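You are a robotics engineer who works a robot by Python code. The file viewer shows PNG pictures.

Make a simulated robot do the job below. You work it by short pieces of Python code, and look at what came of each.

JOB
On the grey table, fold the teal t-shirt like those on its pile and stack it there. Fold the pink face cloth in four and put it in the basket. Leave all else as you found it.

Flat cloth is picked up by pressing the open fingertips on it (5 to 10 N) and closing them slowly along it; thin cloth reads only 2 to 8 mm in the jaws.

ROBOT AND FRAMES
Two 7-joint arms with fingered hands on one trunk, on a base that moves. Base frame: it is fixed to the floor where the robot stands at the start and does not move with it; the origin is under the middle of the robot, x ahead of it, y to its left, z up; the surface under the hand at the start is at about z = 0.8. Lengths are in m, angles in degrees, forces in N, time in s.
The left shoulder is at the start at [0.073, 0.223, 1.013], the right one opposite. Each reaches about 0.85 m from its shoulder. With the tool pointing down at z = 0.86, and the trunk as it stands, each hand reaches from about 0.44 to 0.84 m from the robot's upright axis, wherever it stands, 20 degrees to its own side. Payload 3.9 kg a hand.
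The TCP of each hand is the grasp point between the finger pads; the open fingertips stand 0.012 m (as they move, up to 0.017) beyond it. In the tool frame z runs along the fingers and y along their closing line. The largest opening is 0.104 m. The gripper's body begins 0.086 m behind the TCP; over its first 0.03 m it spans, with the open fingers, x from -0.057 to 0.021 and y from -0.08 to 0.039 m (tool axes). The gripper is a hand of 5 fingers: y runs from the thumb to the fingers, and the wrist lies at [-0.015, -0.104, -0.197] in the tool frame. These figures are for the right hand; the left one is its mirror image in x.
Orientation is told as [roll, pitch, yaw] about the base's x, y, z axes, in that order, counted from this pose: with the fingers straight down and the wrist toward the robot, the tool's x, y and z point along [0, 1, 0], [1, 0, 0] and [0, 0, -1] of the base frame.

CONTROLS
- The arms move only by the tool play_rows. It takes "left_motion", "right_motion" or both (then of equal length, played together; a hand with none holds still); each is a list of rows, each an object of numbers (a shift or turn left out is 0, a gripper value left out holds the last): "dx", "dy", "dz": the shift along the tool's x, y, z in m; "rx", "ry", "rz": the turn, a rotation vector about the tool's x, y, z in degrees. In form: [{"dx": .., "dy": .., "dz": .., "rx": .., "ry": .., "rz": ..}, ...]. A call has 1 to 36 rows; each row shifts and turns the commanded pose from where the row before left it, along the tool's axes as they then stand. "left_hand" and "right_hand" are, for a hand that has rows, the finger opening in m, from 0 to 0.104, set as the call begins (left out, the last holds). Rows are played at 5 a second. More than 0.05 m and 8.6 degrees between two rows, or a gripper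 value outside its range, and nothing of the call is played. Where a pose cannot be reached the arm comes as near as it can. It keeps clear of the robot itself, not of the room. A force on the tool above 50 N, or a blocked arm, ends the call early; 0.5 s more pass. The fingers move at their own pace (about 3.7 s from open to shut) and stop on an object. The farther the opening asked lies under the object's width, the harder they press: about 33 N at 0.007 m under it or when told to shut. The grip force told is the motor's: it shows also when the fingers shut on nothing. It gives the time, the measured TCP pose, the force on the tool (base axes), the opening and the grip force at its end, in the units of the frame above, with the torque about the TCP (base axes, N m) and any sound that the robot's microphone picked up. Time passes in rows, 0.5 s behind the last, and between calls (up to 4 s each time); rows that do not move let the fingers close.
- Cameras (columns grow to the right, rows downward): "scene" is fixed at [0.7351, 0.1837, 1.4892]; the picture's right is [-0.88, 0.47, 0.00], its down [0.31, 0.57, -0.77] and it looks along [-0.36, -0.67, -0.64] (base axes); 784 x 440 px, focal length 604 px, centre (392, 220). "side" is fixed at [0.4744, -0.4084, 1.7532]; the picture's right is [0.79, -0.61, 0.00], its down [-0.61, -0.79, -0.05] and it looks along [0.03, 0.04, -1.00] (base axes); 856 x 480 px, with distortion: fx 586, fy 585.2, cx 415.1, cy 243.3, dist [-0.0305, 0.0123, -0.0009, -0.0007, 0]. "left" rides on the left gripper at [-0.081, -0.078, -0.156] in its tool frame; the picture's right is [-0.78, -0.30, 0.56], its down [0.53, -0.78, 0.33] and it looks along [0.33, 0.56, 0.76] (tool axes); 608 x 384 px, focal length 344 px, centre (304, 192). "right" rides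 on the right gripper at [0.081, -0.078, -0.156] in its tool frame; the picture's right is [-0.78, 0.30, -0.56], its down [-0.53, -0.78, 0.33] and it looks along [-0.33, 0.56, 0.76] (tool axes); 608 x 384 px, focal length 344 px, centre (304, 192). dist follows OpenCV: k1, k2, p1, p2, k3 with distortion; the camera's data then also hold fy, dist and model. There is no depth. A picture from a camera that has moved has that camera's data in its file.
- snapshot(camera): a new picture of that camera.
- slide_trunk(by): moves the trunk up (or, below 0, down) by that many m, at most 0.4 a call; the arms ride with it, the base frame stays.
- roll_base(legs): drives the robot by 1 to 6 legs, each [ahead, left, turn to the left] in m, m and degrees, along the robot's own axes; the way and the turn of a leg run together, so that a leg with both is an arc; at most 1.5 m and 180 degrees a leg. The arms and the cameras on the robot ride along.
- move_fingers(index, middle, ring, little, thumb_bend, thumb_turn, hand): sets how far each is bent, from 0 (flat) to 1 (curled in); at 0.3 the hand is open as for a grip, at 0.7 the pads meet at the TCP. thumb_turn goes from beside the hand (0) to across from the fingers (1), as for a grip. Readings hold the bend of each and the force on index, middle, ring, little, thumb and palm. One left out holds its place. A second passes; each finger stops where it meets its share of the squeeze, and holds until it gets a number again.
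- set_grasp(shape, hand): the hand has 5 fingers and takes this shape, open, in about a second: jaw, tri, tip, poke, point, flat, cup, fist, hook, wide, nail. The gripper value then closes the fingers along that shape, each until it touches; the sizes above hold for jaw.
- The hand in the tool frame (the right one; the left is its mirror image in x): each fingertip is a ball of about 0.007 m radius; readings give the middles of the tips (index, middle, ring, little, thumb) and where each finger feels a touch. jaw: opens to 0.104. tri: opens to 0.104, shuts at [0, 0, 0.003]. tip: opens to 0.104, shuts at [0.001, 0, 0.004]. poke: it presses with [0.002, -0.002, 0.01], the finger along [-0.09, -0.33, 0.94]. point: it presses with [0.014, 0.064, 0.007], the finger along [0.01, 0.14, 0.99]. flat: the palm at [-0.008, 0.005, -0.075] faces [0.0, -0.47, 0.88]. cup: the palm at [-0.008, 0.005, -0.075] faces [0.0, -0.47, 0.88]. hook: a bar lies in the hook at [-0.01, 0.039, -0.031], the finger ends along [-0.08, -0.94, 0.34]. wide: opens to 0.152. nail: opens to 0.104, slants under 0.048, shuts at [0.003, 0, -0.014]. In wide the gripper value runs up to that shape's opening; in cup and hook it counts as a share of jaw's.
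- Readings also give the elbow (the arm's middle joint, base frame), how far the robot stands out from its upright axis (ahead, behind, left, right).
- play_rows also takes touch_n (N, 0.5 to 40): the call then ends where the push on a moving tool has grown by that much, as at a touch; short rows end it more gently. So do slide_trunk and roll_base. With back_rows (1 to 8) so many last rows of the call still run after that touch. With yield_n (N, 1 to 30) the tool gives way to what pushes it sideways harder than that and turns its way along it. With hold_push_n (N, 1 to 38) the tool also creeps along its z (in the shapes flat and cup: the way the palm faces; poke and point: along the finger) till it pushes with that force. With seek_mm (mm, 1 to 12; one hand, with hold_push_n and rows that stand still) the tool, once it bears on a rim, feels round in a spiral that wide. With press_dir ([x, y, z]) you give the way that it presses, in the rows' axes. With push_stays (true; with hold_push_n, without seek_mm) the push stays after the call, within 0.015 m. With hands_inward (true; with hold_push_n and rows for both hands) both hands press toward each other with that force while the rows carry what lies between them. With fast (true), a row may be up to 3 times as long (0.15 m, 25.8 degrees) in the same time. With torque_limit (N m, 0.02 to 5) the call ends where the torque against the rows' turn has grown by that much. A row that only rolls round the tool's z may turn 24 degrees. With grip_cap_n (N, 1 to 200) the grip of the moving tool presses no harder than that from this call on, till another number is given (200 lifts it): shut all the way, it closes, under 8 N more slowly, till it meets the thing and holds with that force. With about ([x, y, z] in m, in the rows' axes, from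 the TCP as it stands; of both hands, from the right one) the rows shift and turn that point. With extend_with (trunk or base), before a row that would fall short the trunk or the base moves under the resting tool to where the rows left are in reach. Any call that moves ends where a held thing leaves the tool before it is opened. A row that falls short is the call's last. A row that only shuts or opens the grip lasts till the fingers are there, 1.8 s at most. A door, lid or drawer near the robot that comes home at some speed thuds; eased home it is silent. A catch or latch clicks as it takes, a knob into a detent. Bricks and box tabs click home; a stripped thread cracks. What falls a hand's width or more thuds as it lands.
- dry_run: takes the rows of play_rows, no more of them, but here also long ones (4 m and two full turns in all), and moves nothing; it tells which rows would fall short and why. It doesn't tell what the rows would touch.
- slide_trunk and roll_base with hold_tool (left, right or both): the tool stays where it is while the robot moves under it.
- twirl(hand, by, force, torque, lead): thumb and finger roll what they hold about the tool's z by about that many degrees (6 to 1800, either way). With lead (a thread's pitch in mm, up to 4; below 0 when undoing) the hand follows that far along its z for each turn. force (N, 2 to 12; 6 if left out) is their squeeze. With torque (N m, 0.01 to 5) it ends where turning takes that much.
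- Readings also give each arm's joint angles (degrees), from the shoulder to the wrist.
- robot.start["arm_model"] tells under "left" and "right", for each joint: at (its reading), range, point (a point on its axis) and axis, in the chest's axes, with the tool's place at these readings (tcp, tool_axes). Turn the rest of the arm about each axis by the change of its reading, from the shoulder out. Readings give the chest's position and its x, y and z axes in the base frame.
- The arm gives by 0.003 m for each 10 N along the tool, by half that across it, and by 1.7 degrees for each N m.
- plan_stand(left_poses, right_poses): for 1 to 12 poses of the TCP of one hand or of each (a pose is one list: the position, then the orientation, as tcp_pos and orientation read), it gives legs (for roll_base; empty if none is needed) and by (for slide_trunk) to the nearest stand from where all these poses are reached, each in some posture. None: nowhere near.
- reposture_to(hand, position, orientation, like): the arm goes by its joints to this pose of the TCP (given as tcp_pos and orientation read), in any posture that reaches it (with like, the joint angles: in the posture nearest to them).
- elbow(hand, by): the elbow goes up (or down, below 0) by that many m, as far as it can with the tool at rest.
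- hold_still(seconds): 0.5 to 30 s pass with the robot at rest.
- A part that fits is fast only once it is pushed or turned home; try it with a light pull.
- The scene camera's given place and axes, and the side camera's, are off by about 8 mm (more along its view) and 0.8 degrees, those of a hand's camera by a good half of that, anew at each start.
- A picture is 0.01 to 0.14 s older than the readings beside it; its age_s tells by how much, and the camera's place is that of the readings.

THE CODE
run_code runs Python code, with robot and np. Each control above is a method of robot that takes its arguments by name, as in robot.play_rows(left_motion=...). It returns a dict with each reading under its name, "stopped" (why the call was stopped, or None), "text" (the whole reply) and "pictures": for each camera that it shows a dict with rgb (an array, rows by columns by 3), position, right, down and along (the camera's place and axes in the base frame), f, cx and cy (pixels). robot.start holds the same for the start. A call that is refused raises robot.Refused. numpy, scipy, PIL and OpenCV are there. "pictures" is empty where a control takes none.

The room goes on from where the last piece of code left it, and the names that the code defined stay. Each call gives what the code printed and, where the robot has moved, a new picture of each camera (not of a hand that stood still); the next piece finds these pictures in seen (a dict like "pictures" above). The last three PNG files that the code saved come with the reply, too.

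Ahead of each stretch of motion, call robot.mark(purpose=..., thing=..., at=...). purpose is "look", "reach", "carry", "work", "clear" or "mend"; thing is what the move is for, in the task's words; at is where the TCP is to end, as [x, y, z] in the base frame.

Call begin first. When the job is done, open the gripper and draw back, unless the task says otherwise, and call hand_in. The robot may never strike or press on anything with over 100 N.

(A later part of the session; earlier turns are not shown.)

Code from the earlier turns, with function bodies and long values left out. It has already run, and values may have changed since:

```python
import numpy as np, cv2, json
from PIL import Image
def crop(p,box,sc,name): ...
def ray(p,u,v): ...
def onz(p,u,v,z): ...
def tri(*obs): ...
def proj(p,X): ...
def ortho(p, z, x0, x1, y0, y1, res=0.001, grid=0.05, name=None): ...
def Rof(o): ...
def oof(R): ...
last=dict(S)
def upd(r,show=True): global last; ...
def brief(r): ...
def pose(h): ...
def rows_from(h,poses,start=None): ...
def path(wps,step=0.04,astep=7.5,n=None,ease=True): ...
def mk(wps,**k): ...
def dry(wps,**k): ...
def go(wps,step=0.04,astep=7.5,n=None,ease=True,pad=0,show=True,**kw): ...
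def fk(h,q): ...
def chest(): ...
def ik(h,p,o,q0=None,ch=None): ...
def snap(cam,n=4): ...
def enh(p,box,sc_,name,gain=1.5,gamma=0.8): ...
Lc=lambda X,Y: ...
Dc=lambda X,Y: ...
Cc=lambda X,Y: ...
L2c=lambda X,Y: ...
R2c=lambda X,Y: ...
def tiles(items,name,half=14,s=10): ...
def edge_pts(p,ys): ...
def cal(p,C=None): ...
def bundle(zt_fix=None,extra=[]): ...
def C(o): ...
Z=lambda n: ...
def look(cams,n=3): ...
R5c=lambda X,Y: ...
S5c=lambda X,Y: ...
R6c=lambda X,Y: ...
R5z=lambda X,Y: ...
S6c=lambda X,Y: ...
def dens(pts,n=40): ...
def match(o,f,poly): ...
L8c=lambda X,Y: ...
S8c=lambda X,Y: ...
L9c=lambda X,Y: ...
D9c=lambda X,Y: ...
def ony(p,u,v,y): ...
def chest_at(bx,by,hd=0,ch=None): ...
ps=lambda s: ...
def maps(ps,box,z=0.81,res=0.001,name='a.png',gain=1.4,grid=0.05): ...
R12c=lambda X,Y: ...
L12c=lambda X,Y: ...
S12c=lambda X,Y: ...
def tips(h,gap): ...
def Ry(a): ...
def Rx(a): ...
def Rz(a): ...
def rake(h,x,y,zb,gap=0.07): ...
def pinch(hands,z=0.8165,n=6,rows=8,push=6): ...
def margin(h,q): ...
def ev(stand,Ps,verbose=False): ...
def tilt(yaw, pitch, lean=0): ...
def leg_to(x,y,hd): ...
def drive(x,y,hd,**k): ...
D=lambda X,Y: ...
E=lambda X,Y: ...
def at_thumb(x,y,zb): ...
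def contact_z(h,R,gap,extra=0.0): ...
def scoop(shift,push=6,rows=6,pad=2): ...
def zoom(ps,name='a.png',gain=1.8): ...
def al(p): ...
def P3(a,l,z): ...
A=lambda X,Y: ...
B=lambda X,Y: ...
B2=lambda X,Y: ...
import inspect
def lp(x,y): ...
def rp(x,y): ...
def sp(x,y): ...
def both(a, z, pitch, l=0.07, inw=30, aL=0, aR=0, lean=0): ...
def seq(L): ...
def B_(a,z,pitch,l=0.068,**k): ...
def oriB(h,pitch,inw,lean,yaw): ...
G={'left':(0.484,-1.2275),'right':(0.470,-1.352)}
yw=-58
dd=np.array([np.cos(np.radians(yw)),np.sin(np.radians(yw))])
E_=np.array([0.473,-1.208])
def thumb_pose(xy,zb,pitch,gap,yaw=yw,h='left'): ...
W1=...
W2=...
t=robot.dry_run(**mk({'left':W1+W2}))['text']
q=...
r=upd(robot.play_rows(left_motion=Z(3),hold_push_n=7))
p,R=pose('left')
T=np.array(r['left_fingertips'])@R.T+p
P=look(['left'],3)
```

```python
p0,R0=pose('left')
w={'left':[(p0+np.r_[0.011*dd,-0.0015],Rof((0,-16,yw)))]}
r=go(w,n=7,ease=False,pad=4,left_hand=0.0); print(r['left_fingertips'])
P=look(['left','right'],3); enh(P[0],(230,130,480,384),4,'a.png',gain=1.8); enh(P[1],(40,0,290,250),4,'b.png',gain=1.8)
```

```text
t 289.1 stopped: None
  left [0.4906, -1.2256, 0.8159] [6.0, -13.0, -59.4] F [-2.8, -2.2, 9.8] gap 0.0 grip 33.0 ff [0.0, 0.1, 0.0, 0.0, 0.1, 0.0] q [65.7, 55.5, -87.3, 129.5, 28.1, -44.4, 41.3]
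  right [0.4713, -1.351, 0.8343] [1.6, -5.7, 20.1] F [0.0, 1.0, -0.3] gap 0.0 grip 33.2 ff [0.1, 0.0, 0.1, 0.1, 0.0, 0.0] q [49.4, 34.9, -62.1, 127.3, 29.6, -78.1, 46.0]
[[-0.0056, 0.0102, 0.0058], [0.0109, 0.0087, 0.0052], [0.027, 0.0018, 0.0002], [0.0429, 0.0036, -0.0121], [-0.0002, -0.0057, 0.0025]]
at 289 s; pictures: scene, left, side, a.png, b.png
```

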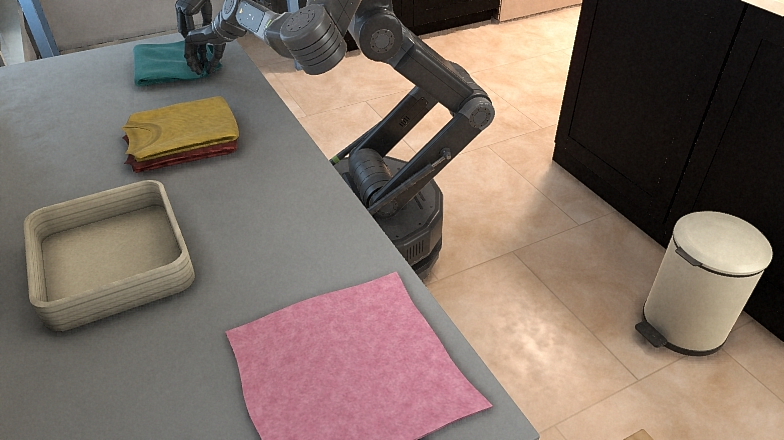

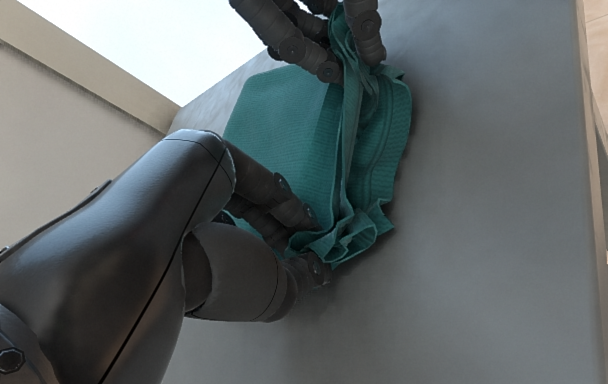

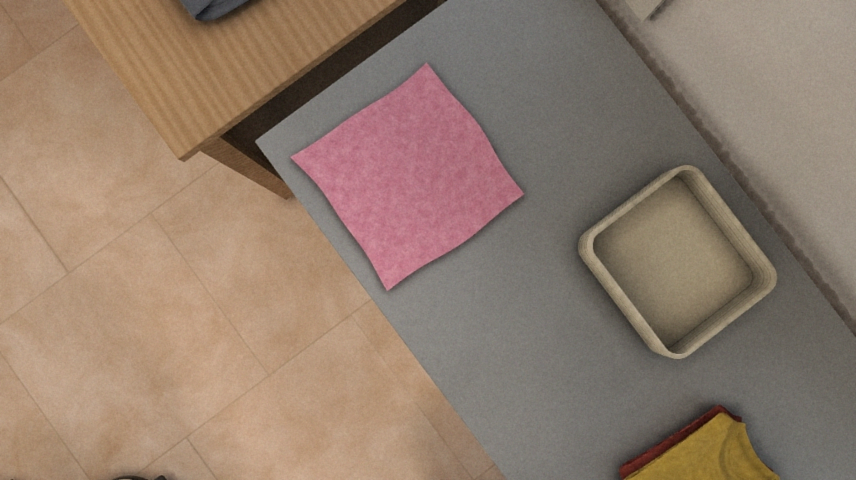

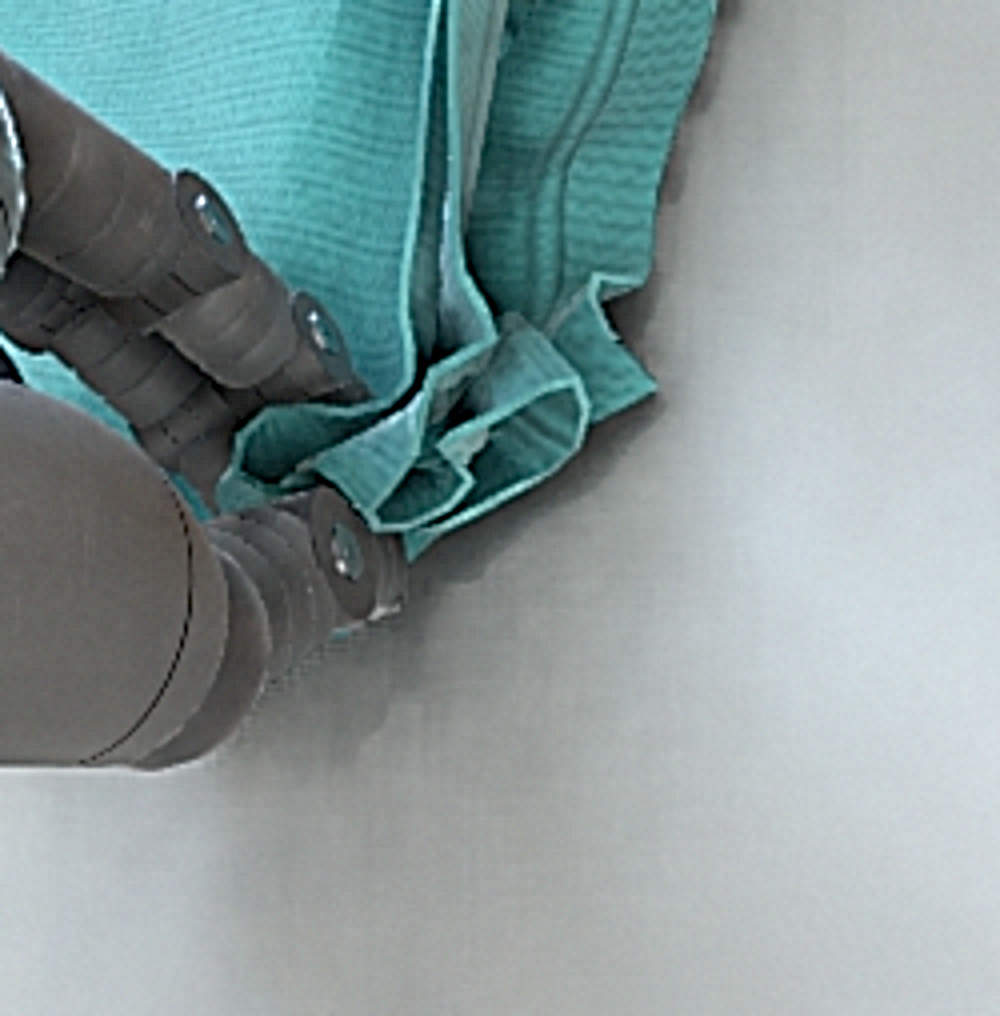

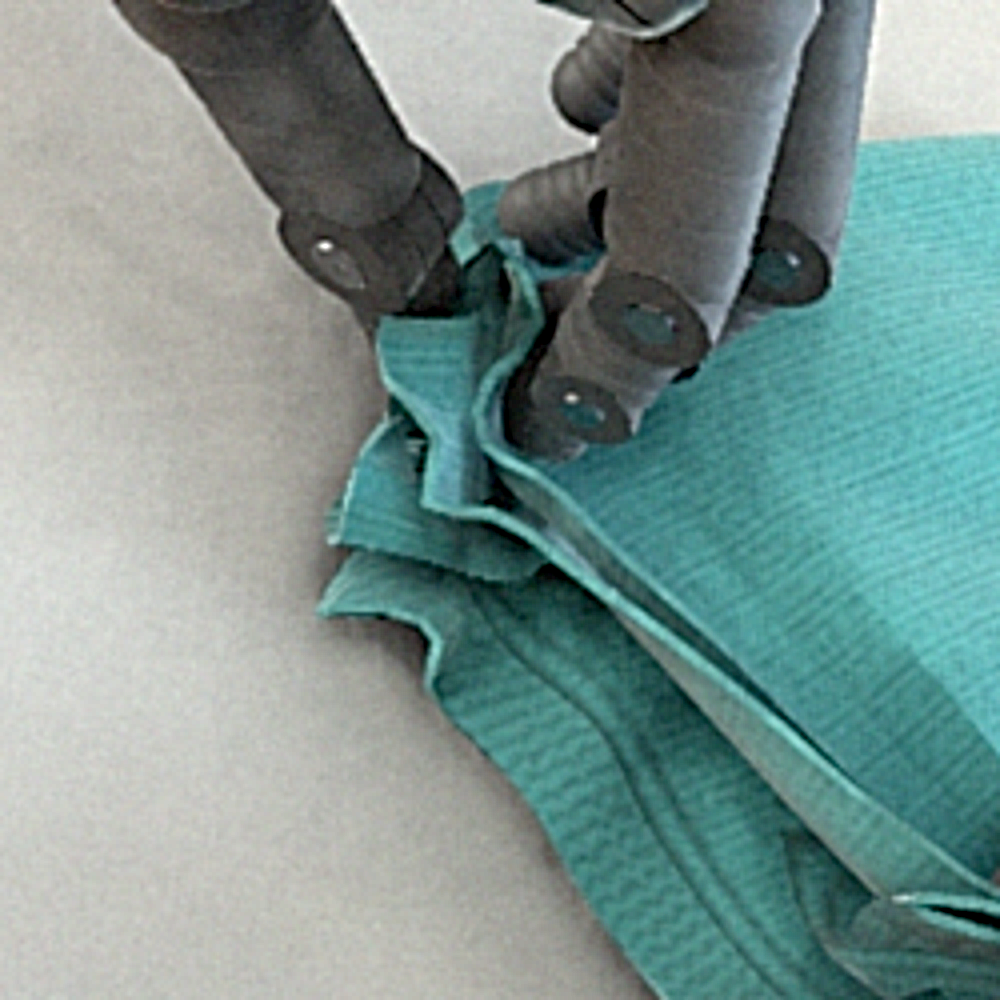

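```python
robot.mark(purpose='carry',thing='teal t-shirt',at=[0.49,-1.29,0.88])
pl,Rl=pose('left'); pr,Rr=pose('right')
w={'left':[((0.491,-1.2245,0.845),Rl),((0.496,-1.225,0.885),oriB('left',-5,45,3,-7))],'right':[((0.473,-1.351,0.846),Rr),((0.480,-1.352,0.882),oriB('right',-3,28,4,-7))]}
t=robot.dry_run(**mk(w))['text']; print(t[:100])
r=go(w,step=0.012); print(r['left_fingertips'],r['right_fingertips'])
P=look(['left','right','scene'],4); enh(P[2],(75,0,255,115),6,'c.png',gain=1.5)
Image.fromarray(np.clip(np.hstack([cv2.resize(p['rgb'],None,fx=1.5,fy=1.5,interpolation=cv2.INTER_CUBIC) for p in P[:2]])*1.6,0,255).astype(np.uint8)).save('b.png')
```

```text
every row is in reach
left fingertips at the last pose, as now bent (base frame): [[0.506, -1.224, 0
t 290.8 stopped: None
  left [0.5032, -1.2114, 0.878] [-2.8, -11.9, -51.0] F [0.1, -1.0, -0.2] gap 0.0 grip 32.9 ff [0.0, 0.1, 0.0, 0.1, 0.1, 0.0] q [73.8, 59.8, -82.2, 131.1, 47.3, -46.9, 42.1]
  right [0.4809, -1.3397, 0.8804] [1.1, -4.3, 21.4] F [0.0, 0.4, 0.0] gap 0.0 grip 32.4 ff [0.1, 0.0, 0.1, 0.0, 0.0, 0.1] q [56.3, 30.7, -59.4, 126.8, 37.0, -85.6, 45.0]
[[-0.0059, 0.011, 0.0052], [0.0112, 0.0093, 0.0034], [0.0273, 0.0009, 0.0003], [0.0434, 0.0031, -0.0124], [-0.0002, -0.0057, 0.0025]] [[0.0067, 0.0094, 0.0057], [-0.0123, 0.0095, 0.0041], [-0.0264, 0.0033, 0.0002], [-0.0415, 0.0036, -0.0119], [0.0013, -0.0068, 0.0025]]
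at 295 s; pictures: scene, right, left, side, c.png, b.png
```

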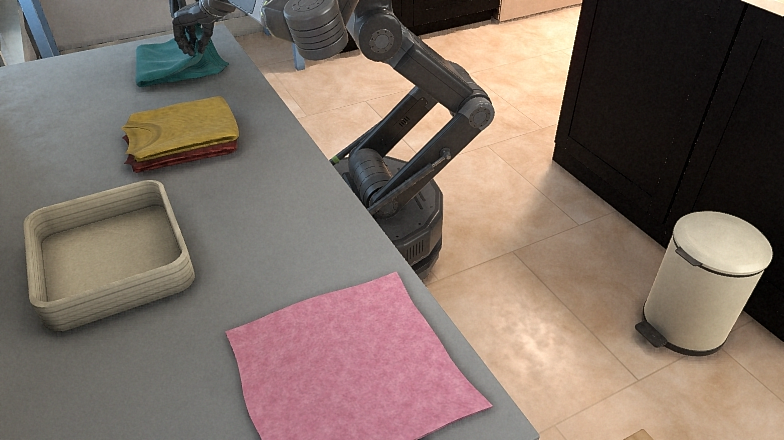

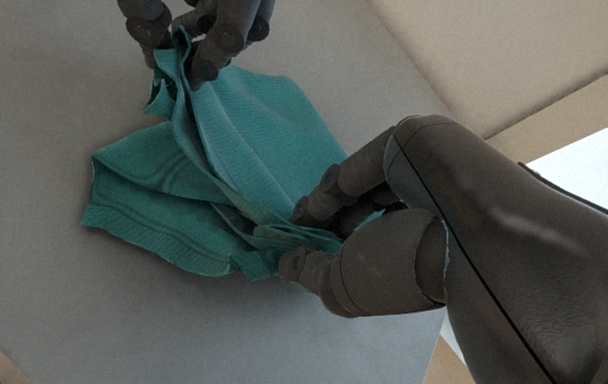

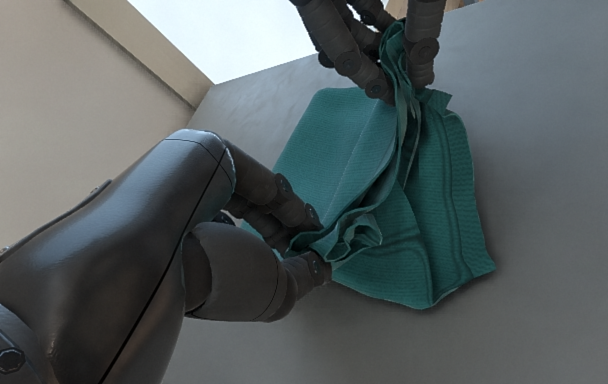

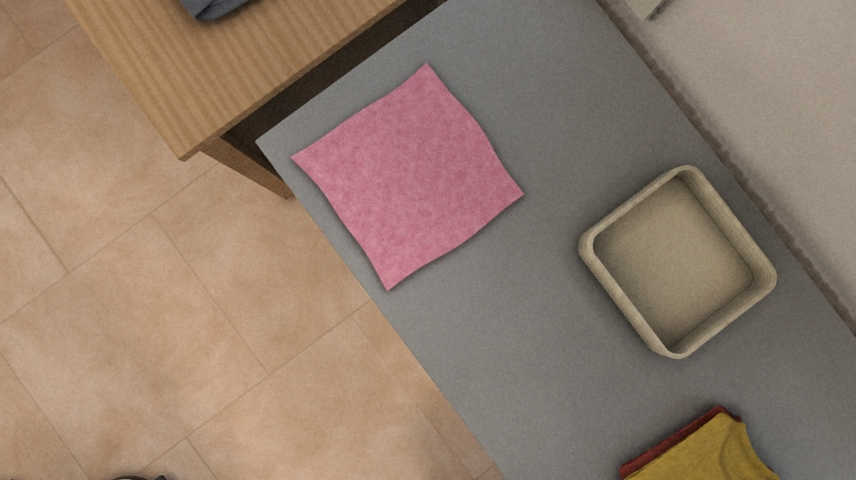

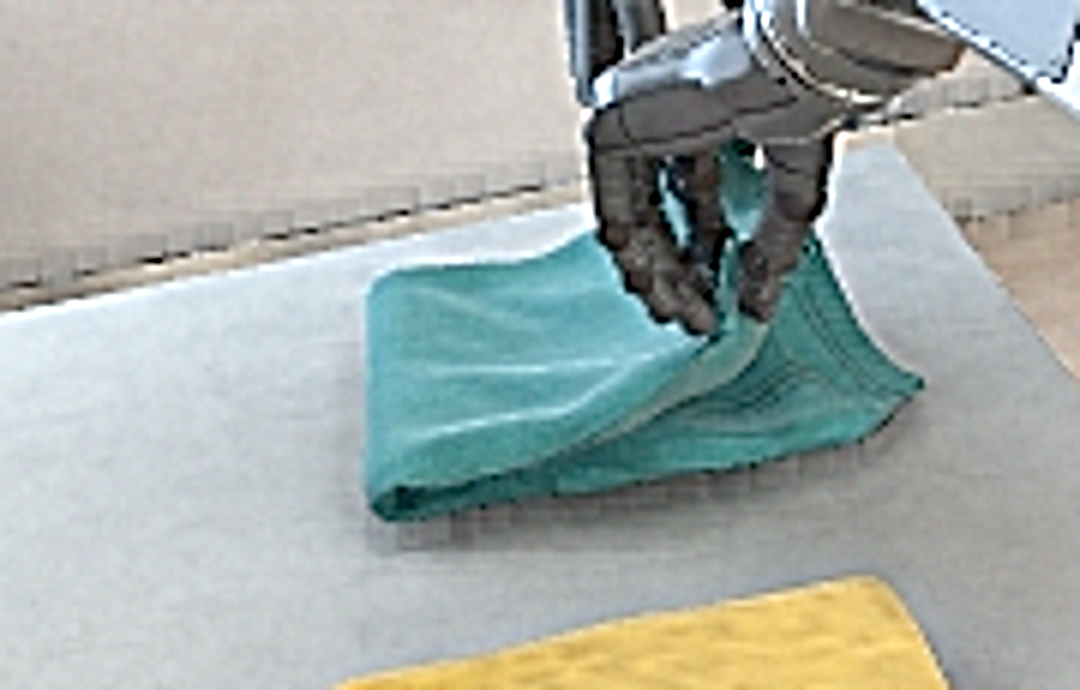

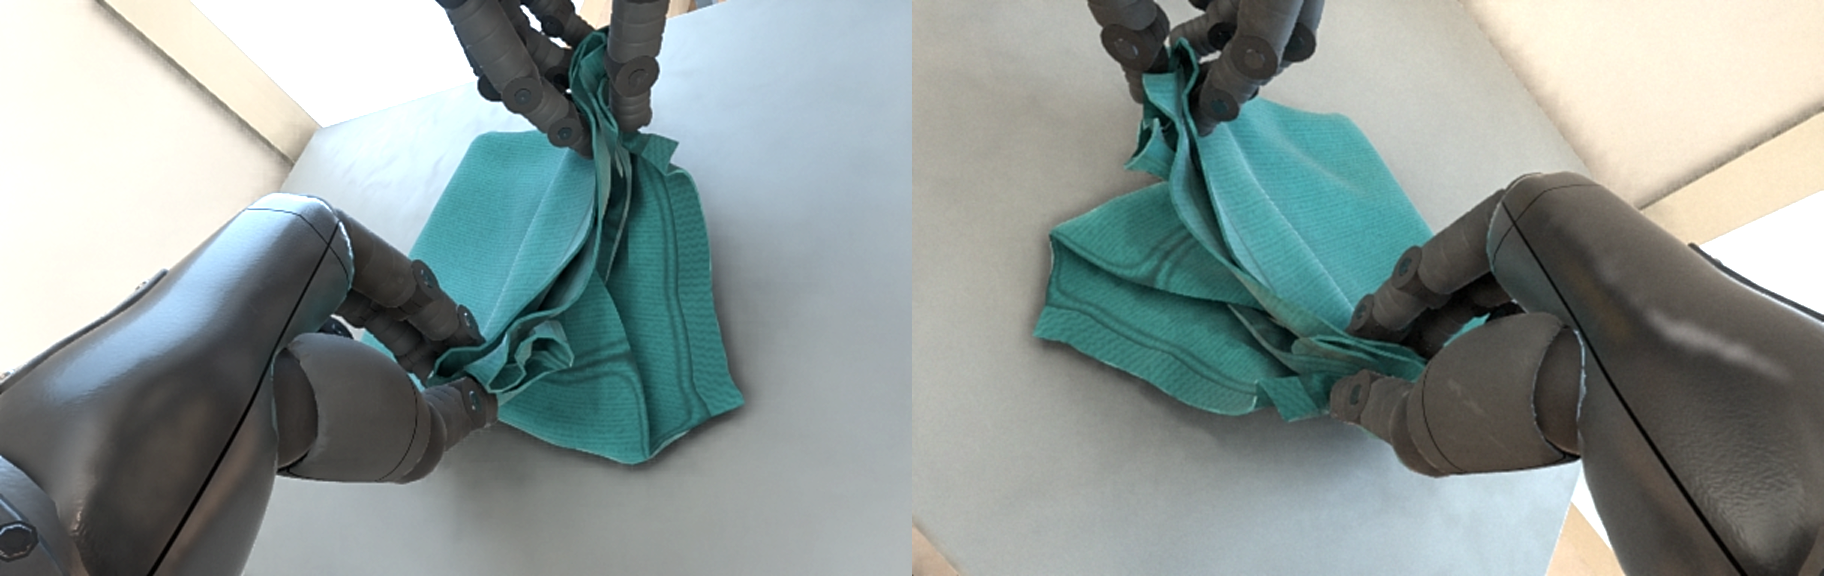

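```python
r=upd(robot.hold_still(0.5)); print(r['chest position'],r['robot x, y, heading'])
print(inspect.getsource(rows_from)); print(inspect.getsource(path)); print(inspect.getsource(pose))
print(robot.dry_run(left_motion=Z(1),right_motion=Z(1))['text'])
```

```text
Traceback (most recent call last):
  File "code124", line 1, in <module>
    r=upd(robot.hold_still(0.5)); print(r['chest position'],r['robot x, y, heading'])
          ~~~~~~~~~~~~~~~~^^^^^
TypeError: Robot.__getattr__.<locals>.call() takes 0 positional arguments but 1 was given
at 295 s; pictures: none, as the robot has not moved
```

```python
r=upd(robot.hold_still(seconds=0.5)); print(r['chest position'],r['robot x, y, heading'])
print(robot.dry_run(left_motion=Z(1),right_motion=Z(1))['text'])
for h in G: p,R=pose(h); print((np.array(r[h+'_fingertips'])@R.T+p).round(3))
```

```text
t 297.8 stopped: None
  left [0.503, -1.2115, 0.8779] [-2.8, -11.9, -51.0] F [0.0, -0.9, 0.1] gap 0.0 grip 33.0 ff [0.0, 0.0, 0.0, 0.0, 0.0, 0.0] q [73.8, 59.8, -82.2, 131.2, 47.2, -46.9, 42.1]
  right [0.4808, -1.3396, 0.8802] [1.1, -4.3, 21.4] F [-0.1, 0.3, 0.2] gap 0.0 grip 33.2 ff [0.1, 0.0, 0.0, 0.1, 0.0, 0.0] q [56.2, 30.7, -59.4, 126.8, 37.0, -85.6, 45.0]
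[0.0705, -1.2402, 1.125] [0.072, -1.2416, -10.2]
every row is in reach
left fingertips at the last pose, as now bent (base frame): [[0.505, -1.225, 0.875], [0.517, -1.212, 0.875], [0.524, -1.195, 0.877], [0.537, -1.185, 0.888], [0.499, -1.207, 0.874]]
right fingertips at the last pose, as now bent (base frame): [[0.487, -1.33, 0.876], [0.493, -1.348, 0.877], [0.493, -1.364, 0.88], [0.498, -1.378, 0.892], [0.474, -1.341, 0.877]]
[[ 0.494 -1.221  0.875]
 [ 0.51  -1.224  0.879]
 [ 0.528 -1.221  0.882]
 [ 0.542 -1.224  0.897]
 [ 0.505 -1.207  0.874]]
[[ 0.493 -1.34   0.877]
 [ 0.482 -1.355  0.877]
 [ 0.468 -1.363  0.879]
 [ 0.457 -1.374  0.89 ]
 [ 0.477 -1.335  0.877]]
at 298 s; pictures: scene, side
```

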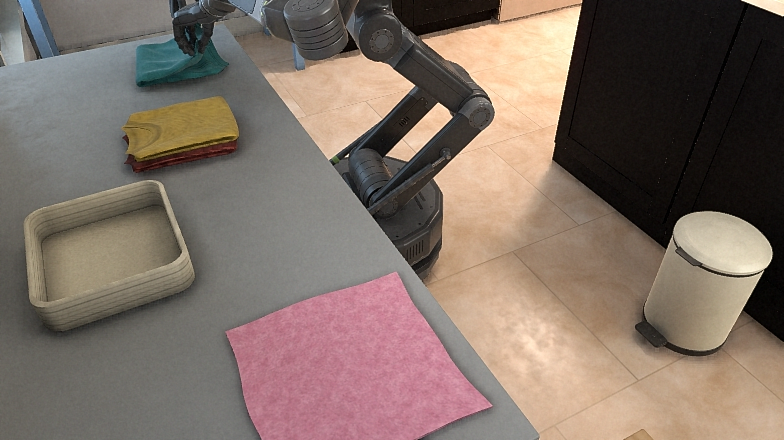

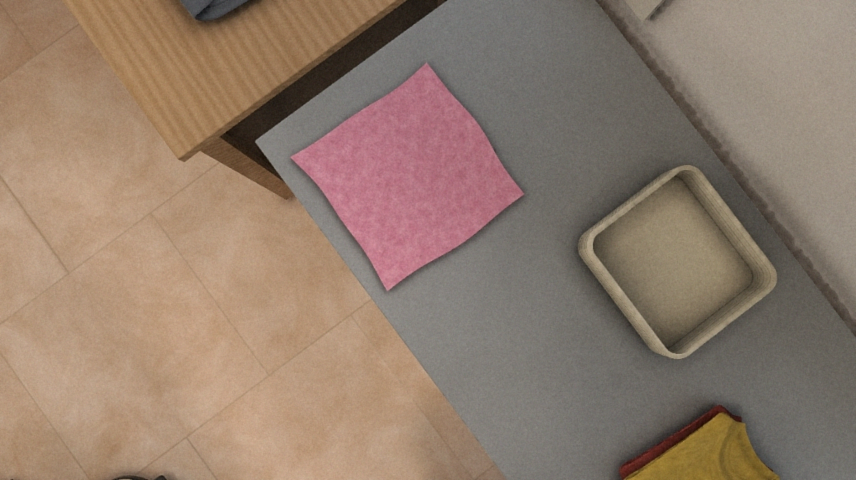

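```python
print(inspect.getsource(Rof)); print(R0)
R0=np.array([[0,1,0],[1,0,0],[0,0,-1.]])
for h in G: p,R=pose(h); print((np.array(r[h+'_fingertips'])@R.T+p).round(3))
# which globals do my helpers rely on?
import types
g=globals()
for n,f in list(g.items()):
    if isinstance(f,types.FunctionType) and f.__globals__ is g:
        names=set(f.__code__.co_names)
        for c in f.__code__.co_consts:
            if isinstance(c,types.CodeType): names|=set(c.co_names)
        u=[x for x in names if x in g and not callable(g[x]) and not isinstance(g[x],types.ModuleType) and x not in('robot','last')]
        if u: print(n,u)
P=look(['left','right','scene'],5)
maps([P[0],P[1]],(0.40,0.60,-1.38,-1.16),z=0.807,res=0.0003,name='a.png',gain=1.6,grid=0.02)
```

```text
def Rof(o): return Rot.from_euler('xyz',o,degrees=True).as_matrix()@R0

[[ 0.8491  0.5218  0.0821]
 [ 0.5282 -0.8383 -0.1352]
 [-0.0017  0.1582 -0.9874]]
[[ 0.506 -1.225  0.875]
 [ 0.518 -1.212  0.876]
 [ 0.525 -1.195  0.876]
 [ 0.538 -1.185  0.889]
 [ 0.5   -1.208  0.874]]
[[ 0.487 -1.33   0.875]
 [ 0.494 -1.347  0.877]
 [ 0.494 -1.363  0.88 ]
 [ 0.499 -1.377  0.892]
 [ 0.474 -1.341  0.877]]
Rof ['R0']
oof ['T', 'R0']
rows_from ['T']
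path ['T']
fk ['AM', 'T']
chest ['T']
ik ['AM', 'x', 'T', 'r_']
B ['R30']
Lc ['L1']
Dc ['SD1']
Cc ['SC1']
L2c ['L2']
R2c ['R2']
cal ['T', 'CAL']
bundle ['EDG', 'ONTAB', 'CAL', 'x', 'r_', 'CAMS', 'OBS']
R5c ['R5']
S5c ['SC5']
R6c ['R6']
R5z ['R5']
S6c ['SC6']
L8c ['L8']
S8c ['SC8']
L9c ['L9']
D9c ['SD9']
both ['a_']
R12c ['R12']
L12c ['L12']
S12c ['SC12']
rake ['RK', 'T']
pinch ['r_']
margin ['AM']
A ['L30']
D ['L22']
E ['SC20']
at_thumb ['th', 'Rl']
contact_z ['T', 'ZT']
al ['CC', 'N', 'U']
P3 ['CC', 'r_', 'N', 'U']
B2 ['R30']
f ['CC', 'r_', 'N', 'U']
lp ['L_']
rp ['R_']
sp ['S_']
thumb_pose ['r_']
at 298 s; pictures: a.png
```

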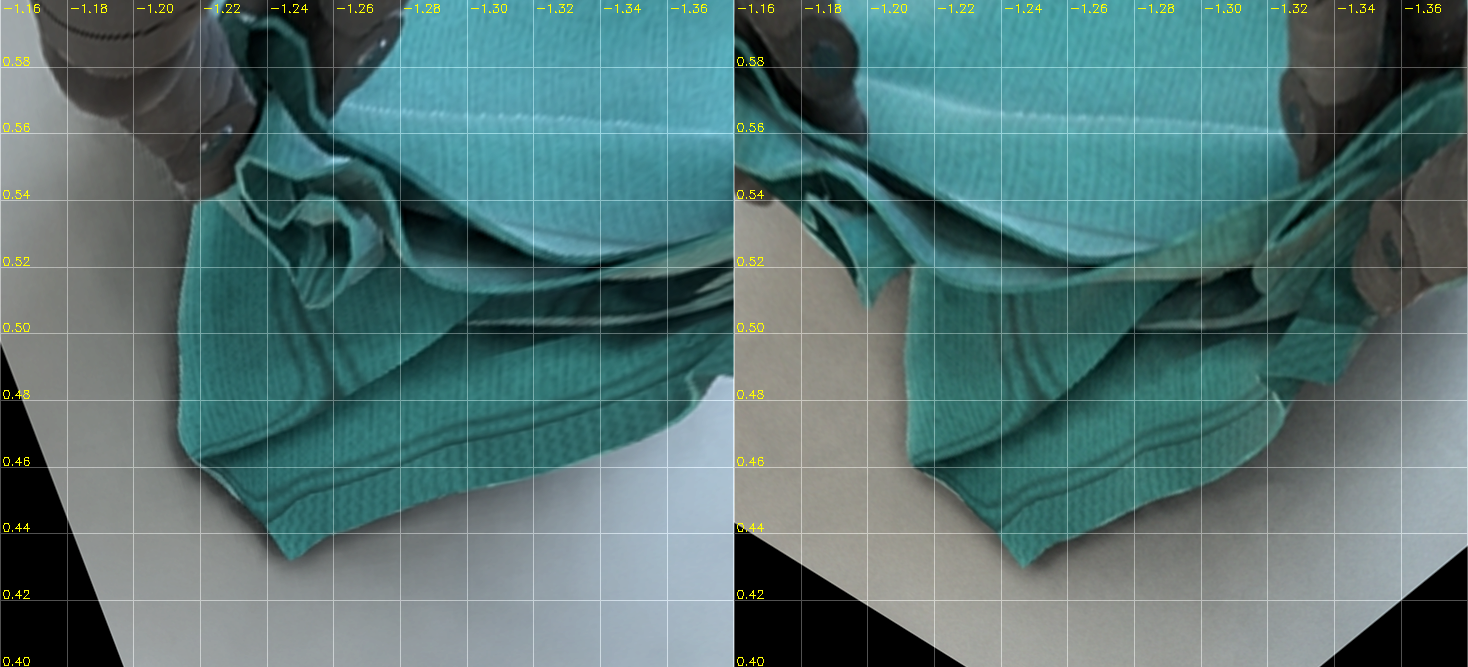

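```python
w={'left':[((0.494,-1.222,0.856),oriB('left',-10,40,3,-7)),((0.482,-1.226,0.836),oriB('left',-14,38,3,-7))],'right':[((0.475,-1.346,0.856),oriB('right',-6,28,4,-7)),((0.467,-1.351,0.834),oriB('right',-10,28,4,-7))]}
t=robot.dry_run(**mk(w))['text']; print(t[:100])
if t.startswith('every'):
    robot.mark(purpose='mend',thing='teal t-shirt',at=[0.365,-1.205,0.836])
    r=go(w,step=0.012)
    r=upd(robot.roll_base(legs=[[-0.118,0,0]])); print(r['robot x, y, heading'],r['left_fingertips'],r['right_fingertips'])
    P=look(['left','right','scene'],4); enh(P[2],(125,0,305,115),6,'c.png',gain=1.5)
    Image.fromarray(np.clip(np.hstack([cv2.resize(p['rgb'],None,fx=1.5,fy=1.5,interpolation=cv2.INTER_CUBIC) for p in P[:2]])*1.6,0,255).astype(np.uint8)).save('b.png')
    maps([P[0],P[1]],(0.28,0.48,-1.36,-1.14),z=0.803,res=0.0003,name='a.png',gain=1.6,grid=0.02)
```

```text
every row is in reach
left fingertips at the last pose, as now bent (base frame): [[0.486, -1.238, 0
t 299.5 stopped: None
  left [0.4816, -1.2257, 0.8357] [6.3, -12.5, -46.2] F [-0.1, -0.6, 0.0] gap 0.0 grip 33.3 ff [0.0, 0.0, 0.0, 0.0, 0.0, 0.1] q [65.6, 51.3, -86.3, 136.0, 19.5, -63.7, 57.6]
  right [0.4669, -1.3513, 0.8342] [-1.4, -10.7, 21.5] F [0.0, 0.2, 0.5] gap 0.0 grip 33.1 ff [0.0, 0.0, 0.0, 0.1, 0.0, 0.1] q [46.3, 36.3, -63.5, 130.8, 21.2, -76.0, 46.1]
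t 301.2 stopped: None
  left [0.3616, -1.2038, 0.8363] [6.4, -12.5, -46.3] F [-0.5, -0.6, -0.4] gap 0.0 grip 33.0 ff [0.0, 0.1, 0.1, 0.0, 0.0, 0.0] q [65.6, 51.4, -86.3, 136.0, 19.6, -63.7, 57.6]
  right [0.3466, -1.3293, 0.8351] [-1.4, -10.7, 21.5] F [0.1, 0.2, 0.2] gap 0.0 grip 33.0 ff [0.0, 0.1, 0.0, 0.0, 0.0, 0.0] q [46.3, 36.3, -63.4, 130.8, 21.2, -76.1, 46.1]
[-0.0422, -1.2203, -10.3] [[-0.0059, 0.011, 0.0052], [0.0112, 0.0085, 0.0048], [0.0273, 0.0009, 0.0003], [0.0434, 0.0031, -0.0124], [-0.0002, -0.0057, 0.0025]] [[0.0067, 0.0094, 0.0057], [-0.0123, 0.0095, 0.0041], [-0.0264, 0.0033, 0.0002], [-0.0415, 0.0036, -0.0119], [0.0013, -0.0068, 0.0025]]
at 301 s; pictures: scene, right, left, side, c.png, b.png, a.png
```

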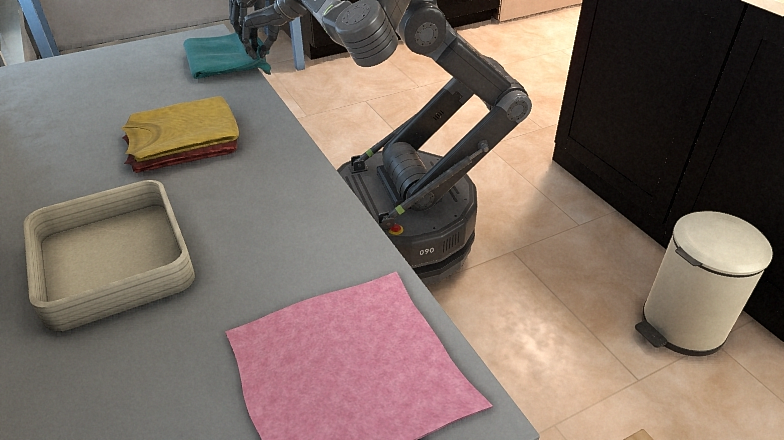

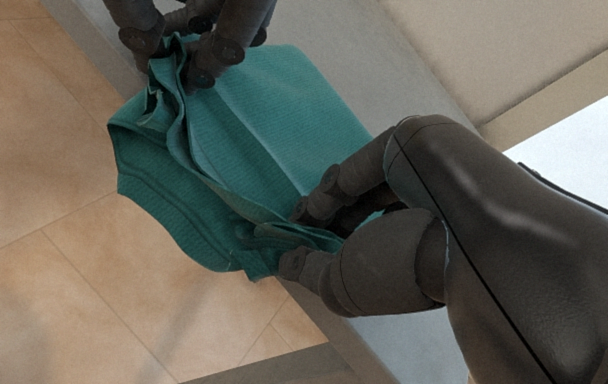

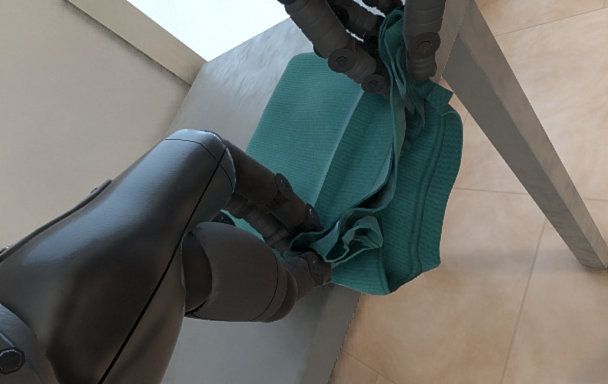

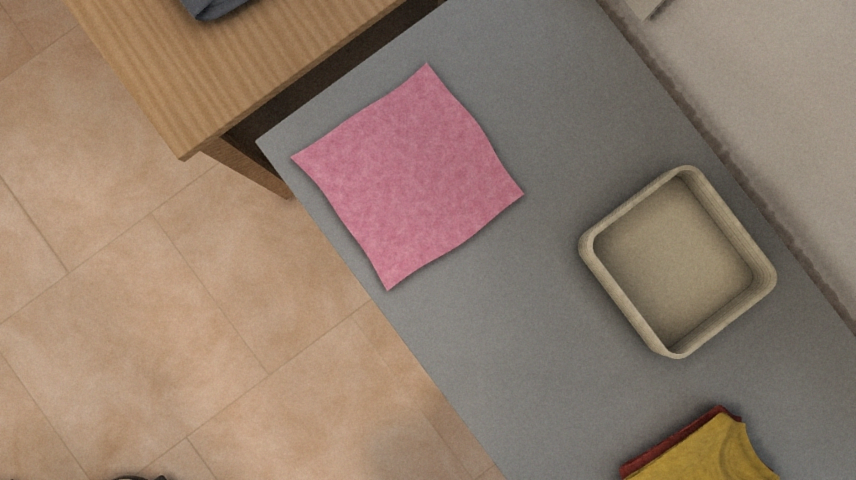

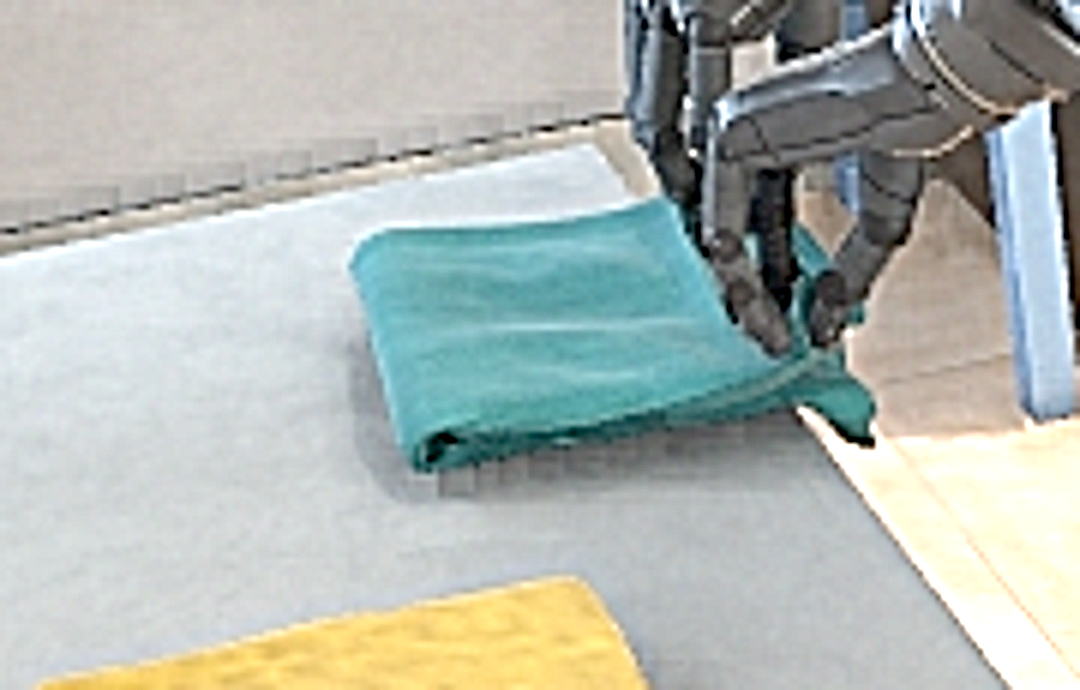

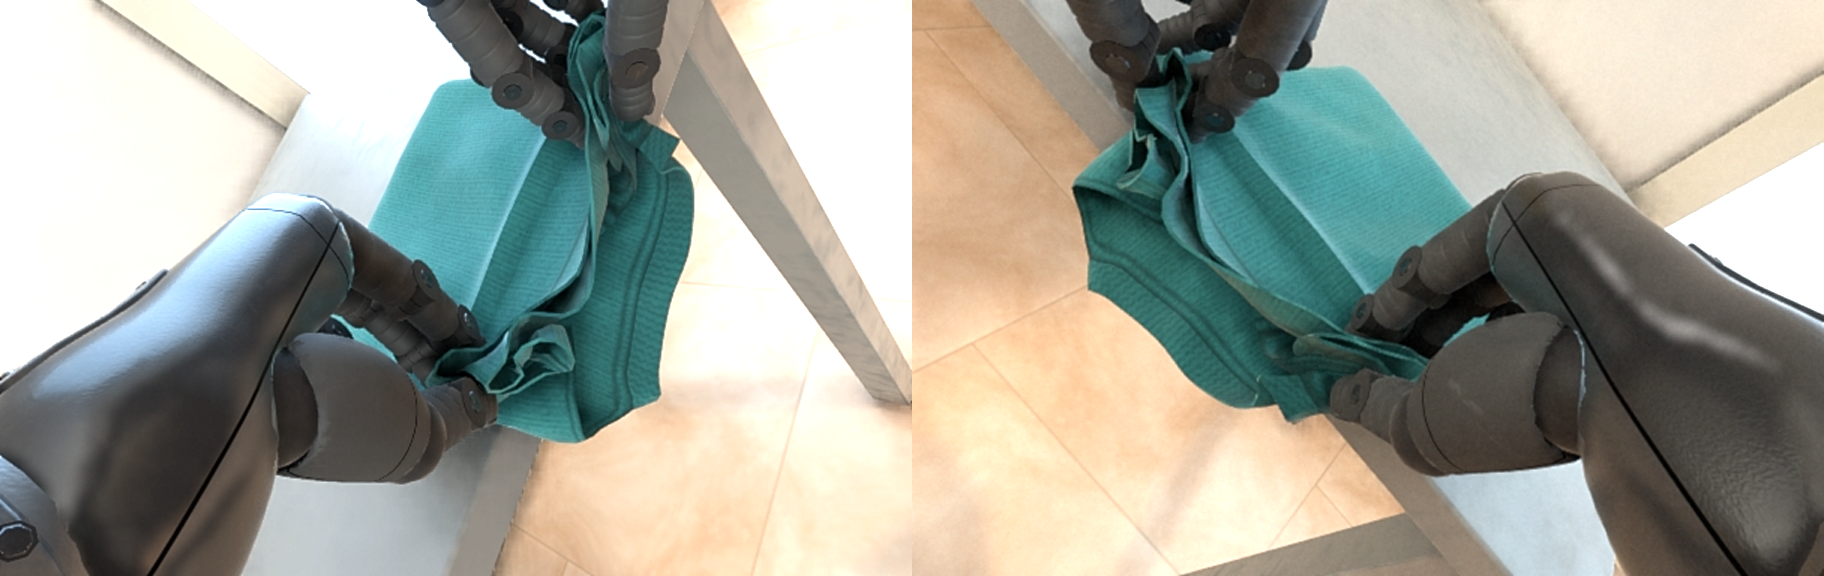

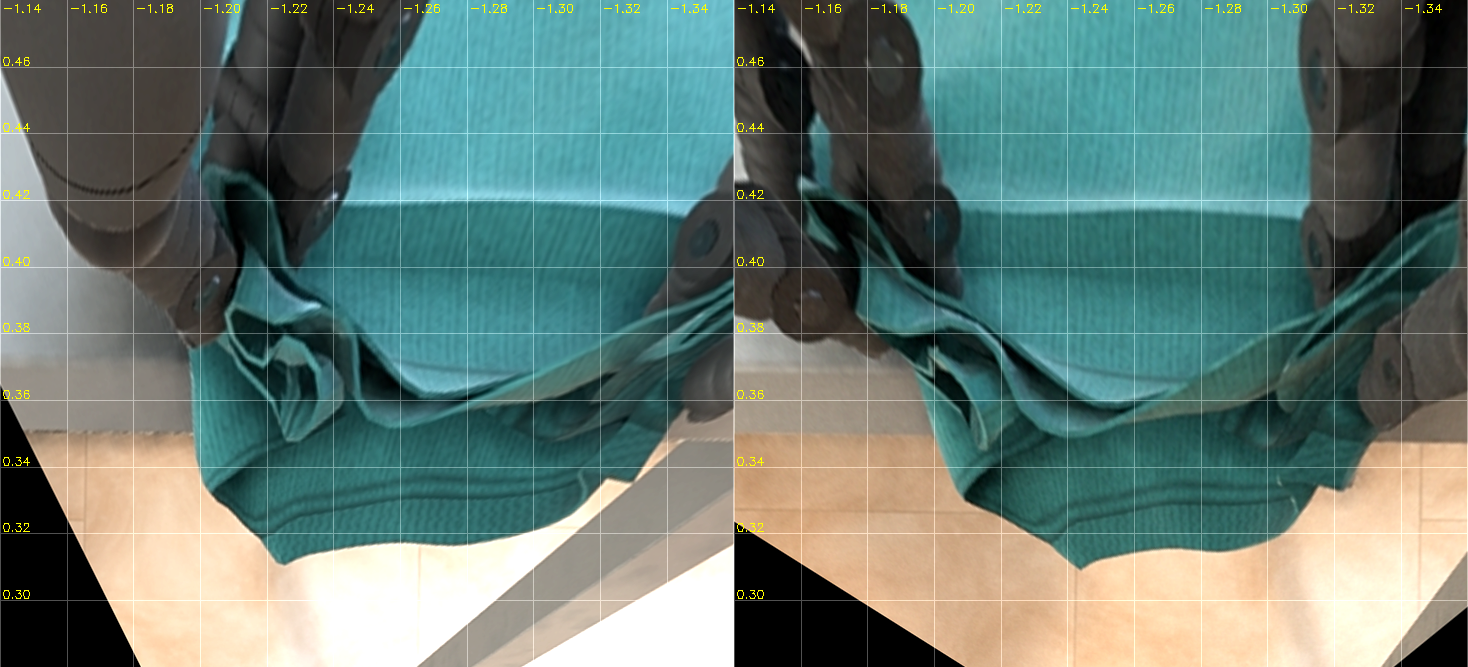

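```python
L_,R_,S_=[cal(p) for p in P]
print(tri((L_,391,292),(R_,107,125)),tri((L_,440,265),(R_,118,193)),tri((L_,423,272),(R_,117,171)))
print([onz(L_,u,v,0.803) for u,v in [(329,284),(333,283)]], tri((L_,391,292),(R_,107,125),(S_,125+870/6,440/6)))
print(last['left_elbow'],last['right_elbow'])
```

```text
(array([ 0.338 , -1.2041,  0.7925]), [0.0007, 0.0007]) (array([ 0.3339, -1.232 ,  0.7591]), [0.0007, 0.0007]) (array([ 0.3364, -1.2231,  0.7708]), [0.0006, 0.0006])
[array([ 0.3755, -1.195 ,  0.803 ]), array([ 0.3726, -1.1965,  0.803 ])] (array([ 0.3428, -1.2008,  0.7813]), [0.005, 0.002, 0.0054])
[0.262, -0.8019, 1.018] [0.103, -1.656, 0.924]
at 301 s; pictures: none, as the robot has not moved
```

```python
def body(h,p,R):
    s_=-1 if h=='left' else 1
    pts={'thumbbase':[0,-0.08,-0.086],'wrist':[-0.015*s_,-0.104,-0.197],'cam':[0.081*s_,-0.078,-0.156],'palm_out':[-0.057*s_,-0.05,-0.11]}
    return {k:(p+R@np.array(v)).round(3).tolist() for k,v in pts.items()}
for o in [(0,-55,-75),(0,-50,-70),(0,-50,-60),(0,-45,-55)]:
    Rr=Rof(o); d2=Rr[:2,1]/np.linalg.norm(Rr[:2,1]); pT=np.array([0.354,-1.220,0.820])
    Wg=[(np.r_[pT[:2]-0.036*d2,0.845],(0,-30,(o[2]-46)/2)),(np.r_[pT[:2]-0.036*d2,0.822],o),(pT,o)]
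    t=robot.dry_run(**mk({'left':Wg}))['text']; print(o,t[:200])
    q=None
    for p,oo in Wg: q,e,el=ik('left',p,oo,q)
    print(q.round(0),round(e,2),el,body('left',pT,Rr)); print((tips('left',0.07)@Rr.T+pT).round(3).tolist()); print((tips('left',0.0)@Rr.T+pT).round(3).tolist()); print()
```

```text
(0, -55, -75) every row is in reach
left fingertips at the last pose, as now bent (base frame): [[0.351, -1.232, 0.826], [0.367, -1.226, 0.824], [0.381, -1.214, 0.82], [0.394, -1.201, 0.829], [0.354, -1.219, 0.813]
[ 31.  58. -66. 110.  15.  24.  32.] 0.0 [ 0.1657 -0.7585  0.9542] {'thumbbase': [0.324, -1.108, 0.804], 'wrist': [0.311, -1.003, 0.848], 'cam': [0.231, -1.074, 0.846], 'palm_out': [0.378, -1.091, 0.842]}
[[0.355, -1.248, 0.852], [0.372, -1.244, 0.852], [0.386, -1.237, 0.855], [0.4, -1.224, 0.864], [0.348, -1.199, 0.784]]
[[0.35, -1.229, 0.823], [0.366, -1.224, 0.823], [0.381, -1.217, 0.827], [0.394, -1.205, 0.835], [0.354, -1.218, 0.813]]

(0, -50, -70) every row is in reach
left fingertips at the last pose, as now bent (base frame): [[0.352, -1.233, 0.825], [0.368, -1.226, 0.823], [0.38, -1.212, 0.82], [0.392, -1.199, 0.83], [0.354, -1.219, 0.813]]
[ 23.  57. -56. 116.   6.  12.  39.] 0.0 [ 0.1456 -0.7563  0.9428] {'thumbbase': [0.314, -1.11, 0.814], 'wrist': [0.294, -1.01, 0.867], 'cam': [0.22, -1.088, 0.861], 'palm_out': [0.368, -1.091, 0.852]}
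[[0.358, -1.25, 0.85], [0.374, -1.245, 0.85], [0.389, -1.237, 0.853], [0.401, -1.224, 0.862], [0.346, -1.197, 0.786]]
[[0.351, -1.229, 0.823], [0.367, -1.223, 0.823], [0.381, -1.216, 0.826], [0.393, -1.203, 0.835], [0.353, -1.218, 0.813]]

(0, -50, -60) every row is in reach
left fingertips at the last pose, as now bent (base frame): [[0.355, -1.233, 0.825], [0.369, -1.223, 0.823], [0.378, -1.207, 0.82], [0.388, -1.192, 0.83], [0.354, -1.219, 0.813]]
[ 53.  61. -97. 121. -84. -30. 136.] 0.0 [ 0.206  -0.7568  1.001 ] {'thumbbase': [0.295, -1.118, 0.814], 'wrist': [0.258, -1.024, 0.867], 'cam': [0.199, -1.114, 0.861], 'palm_out': [0.345, -1.091, 0.852]}
[[0.364, -1.249, 0.85], [0.378, -1.241, 0.85], [0.391, -1.23, 0.853], [0.401, -1.216, 0.862], [0.342, -1.199, 0.786]]
[[0.352, -1.23, 0.823], [0.367, -1.221, 0.823], [0.38, -1.211, 0.826], [0.39, -1.196, 0.835], [0.353, -1.218, 0.813]]

(0, -45, -55) every row is in reach
left fingertips at the last pose, as now bent (base frame): [[0.356, -1.233, 0.824], [0.369, -1.222, 0.822], [0.377, -1.205, 0.82], [0.386, -1.19, 0.83], [0.353, -1.219, 0.813]]
[ 37.  60. -78. 126. -57. -24. 105.] 0.0 [ 0.1753 -0.7538  0.9702] {'thumbbase': [0.287, -1.124, 0.824], 'wrist': [0.244, -1.037, 0.886], 'cam': [0.193, -1.131, 0.875], 'palm_out': [0.336, -1.095, 0.862]}
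[[0.367, -1.25, 0.847], [0.382, -1.24, 0.847], [0.394, -1.229, 0.85], [0.403, -1.214, 0.86], [0.338, -1.197, 0.788]]
[[0.353, -1.23, 0.822], [0.367, -1.22, 0.822], [0.379, -1.209, 0.826], [0.388, -1.194, 0.836], [0.352, -1.218, 0.813]]
at 301 s; pictures: scene, side
```

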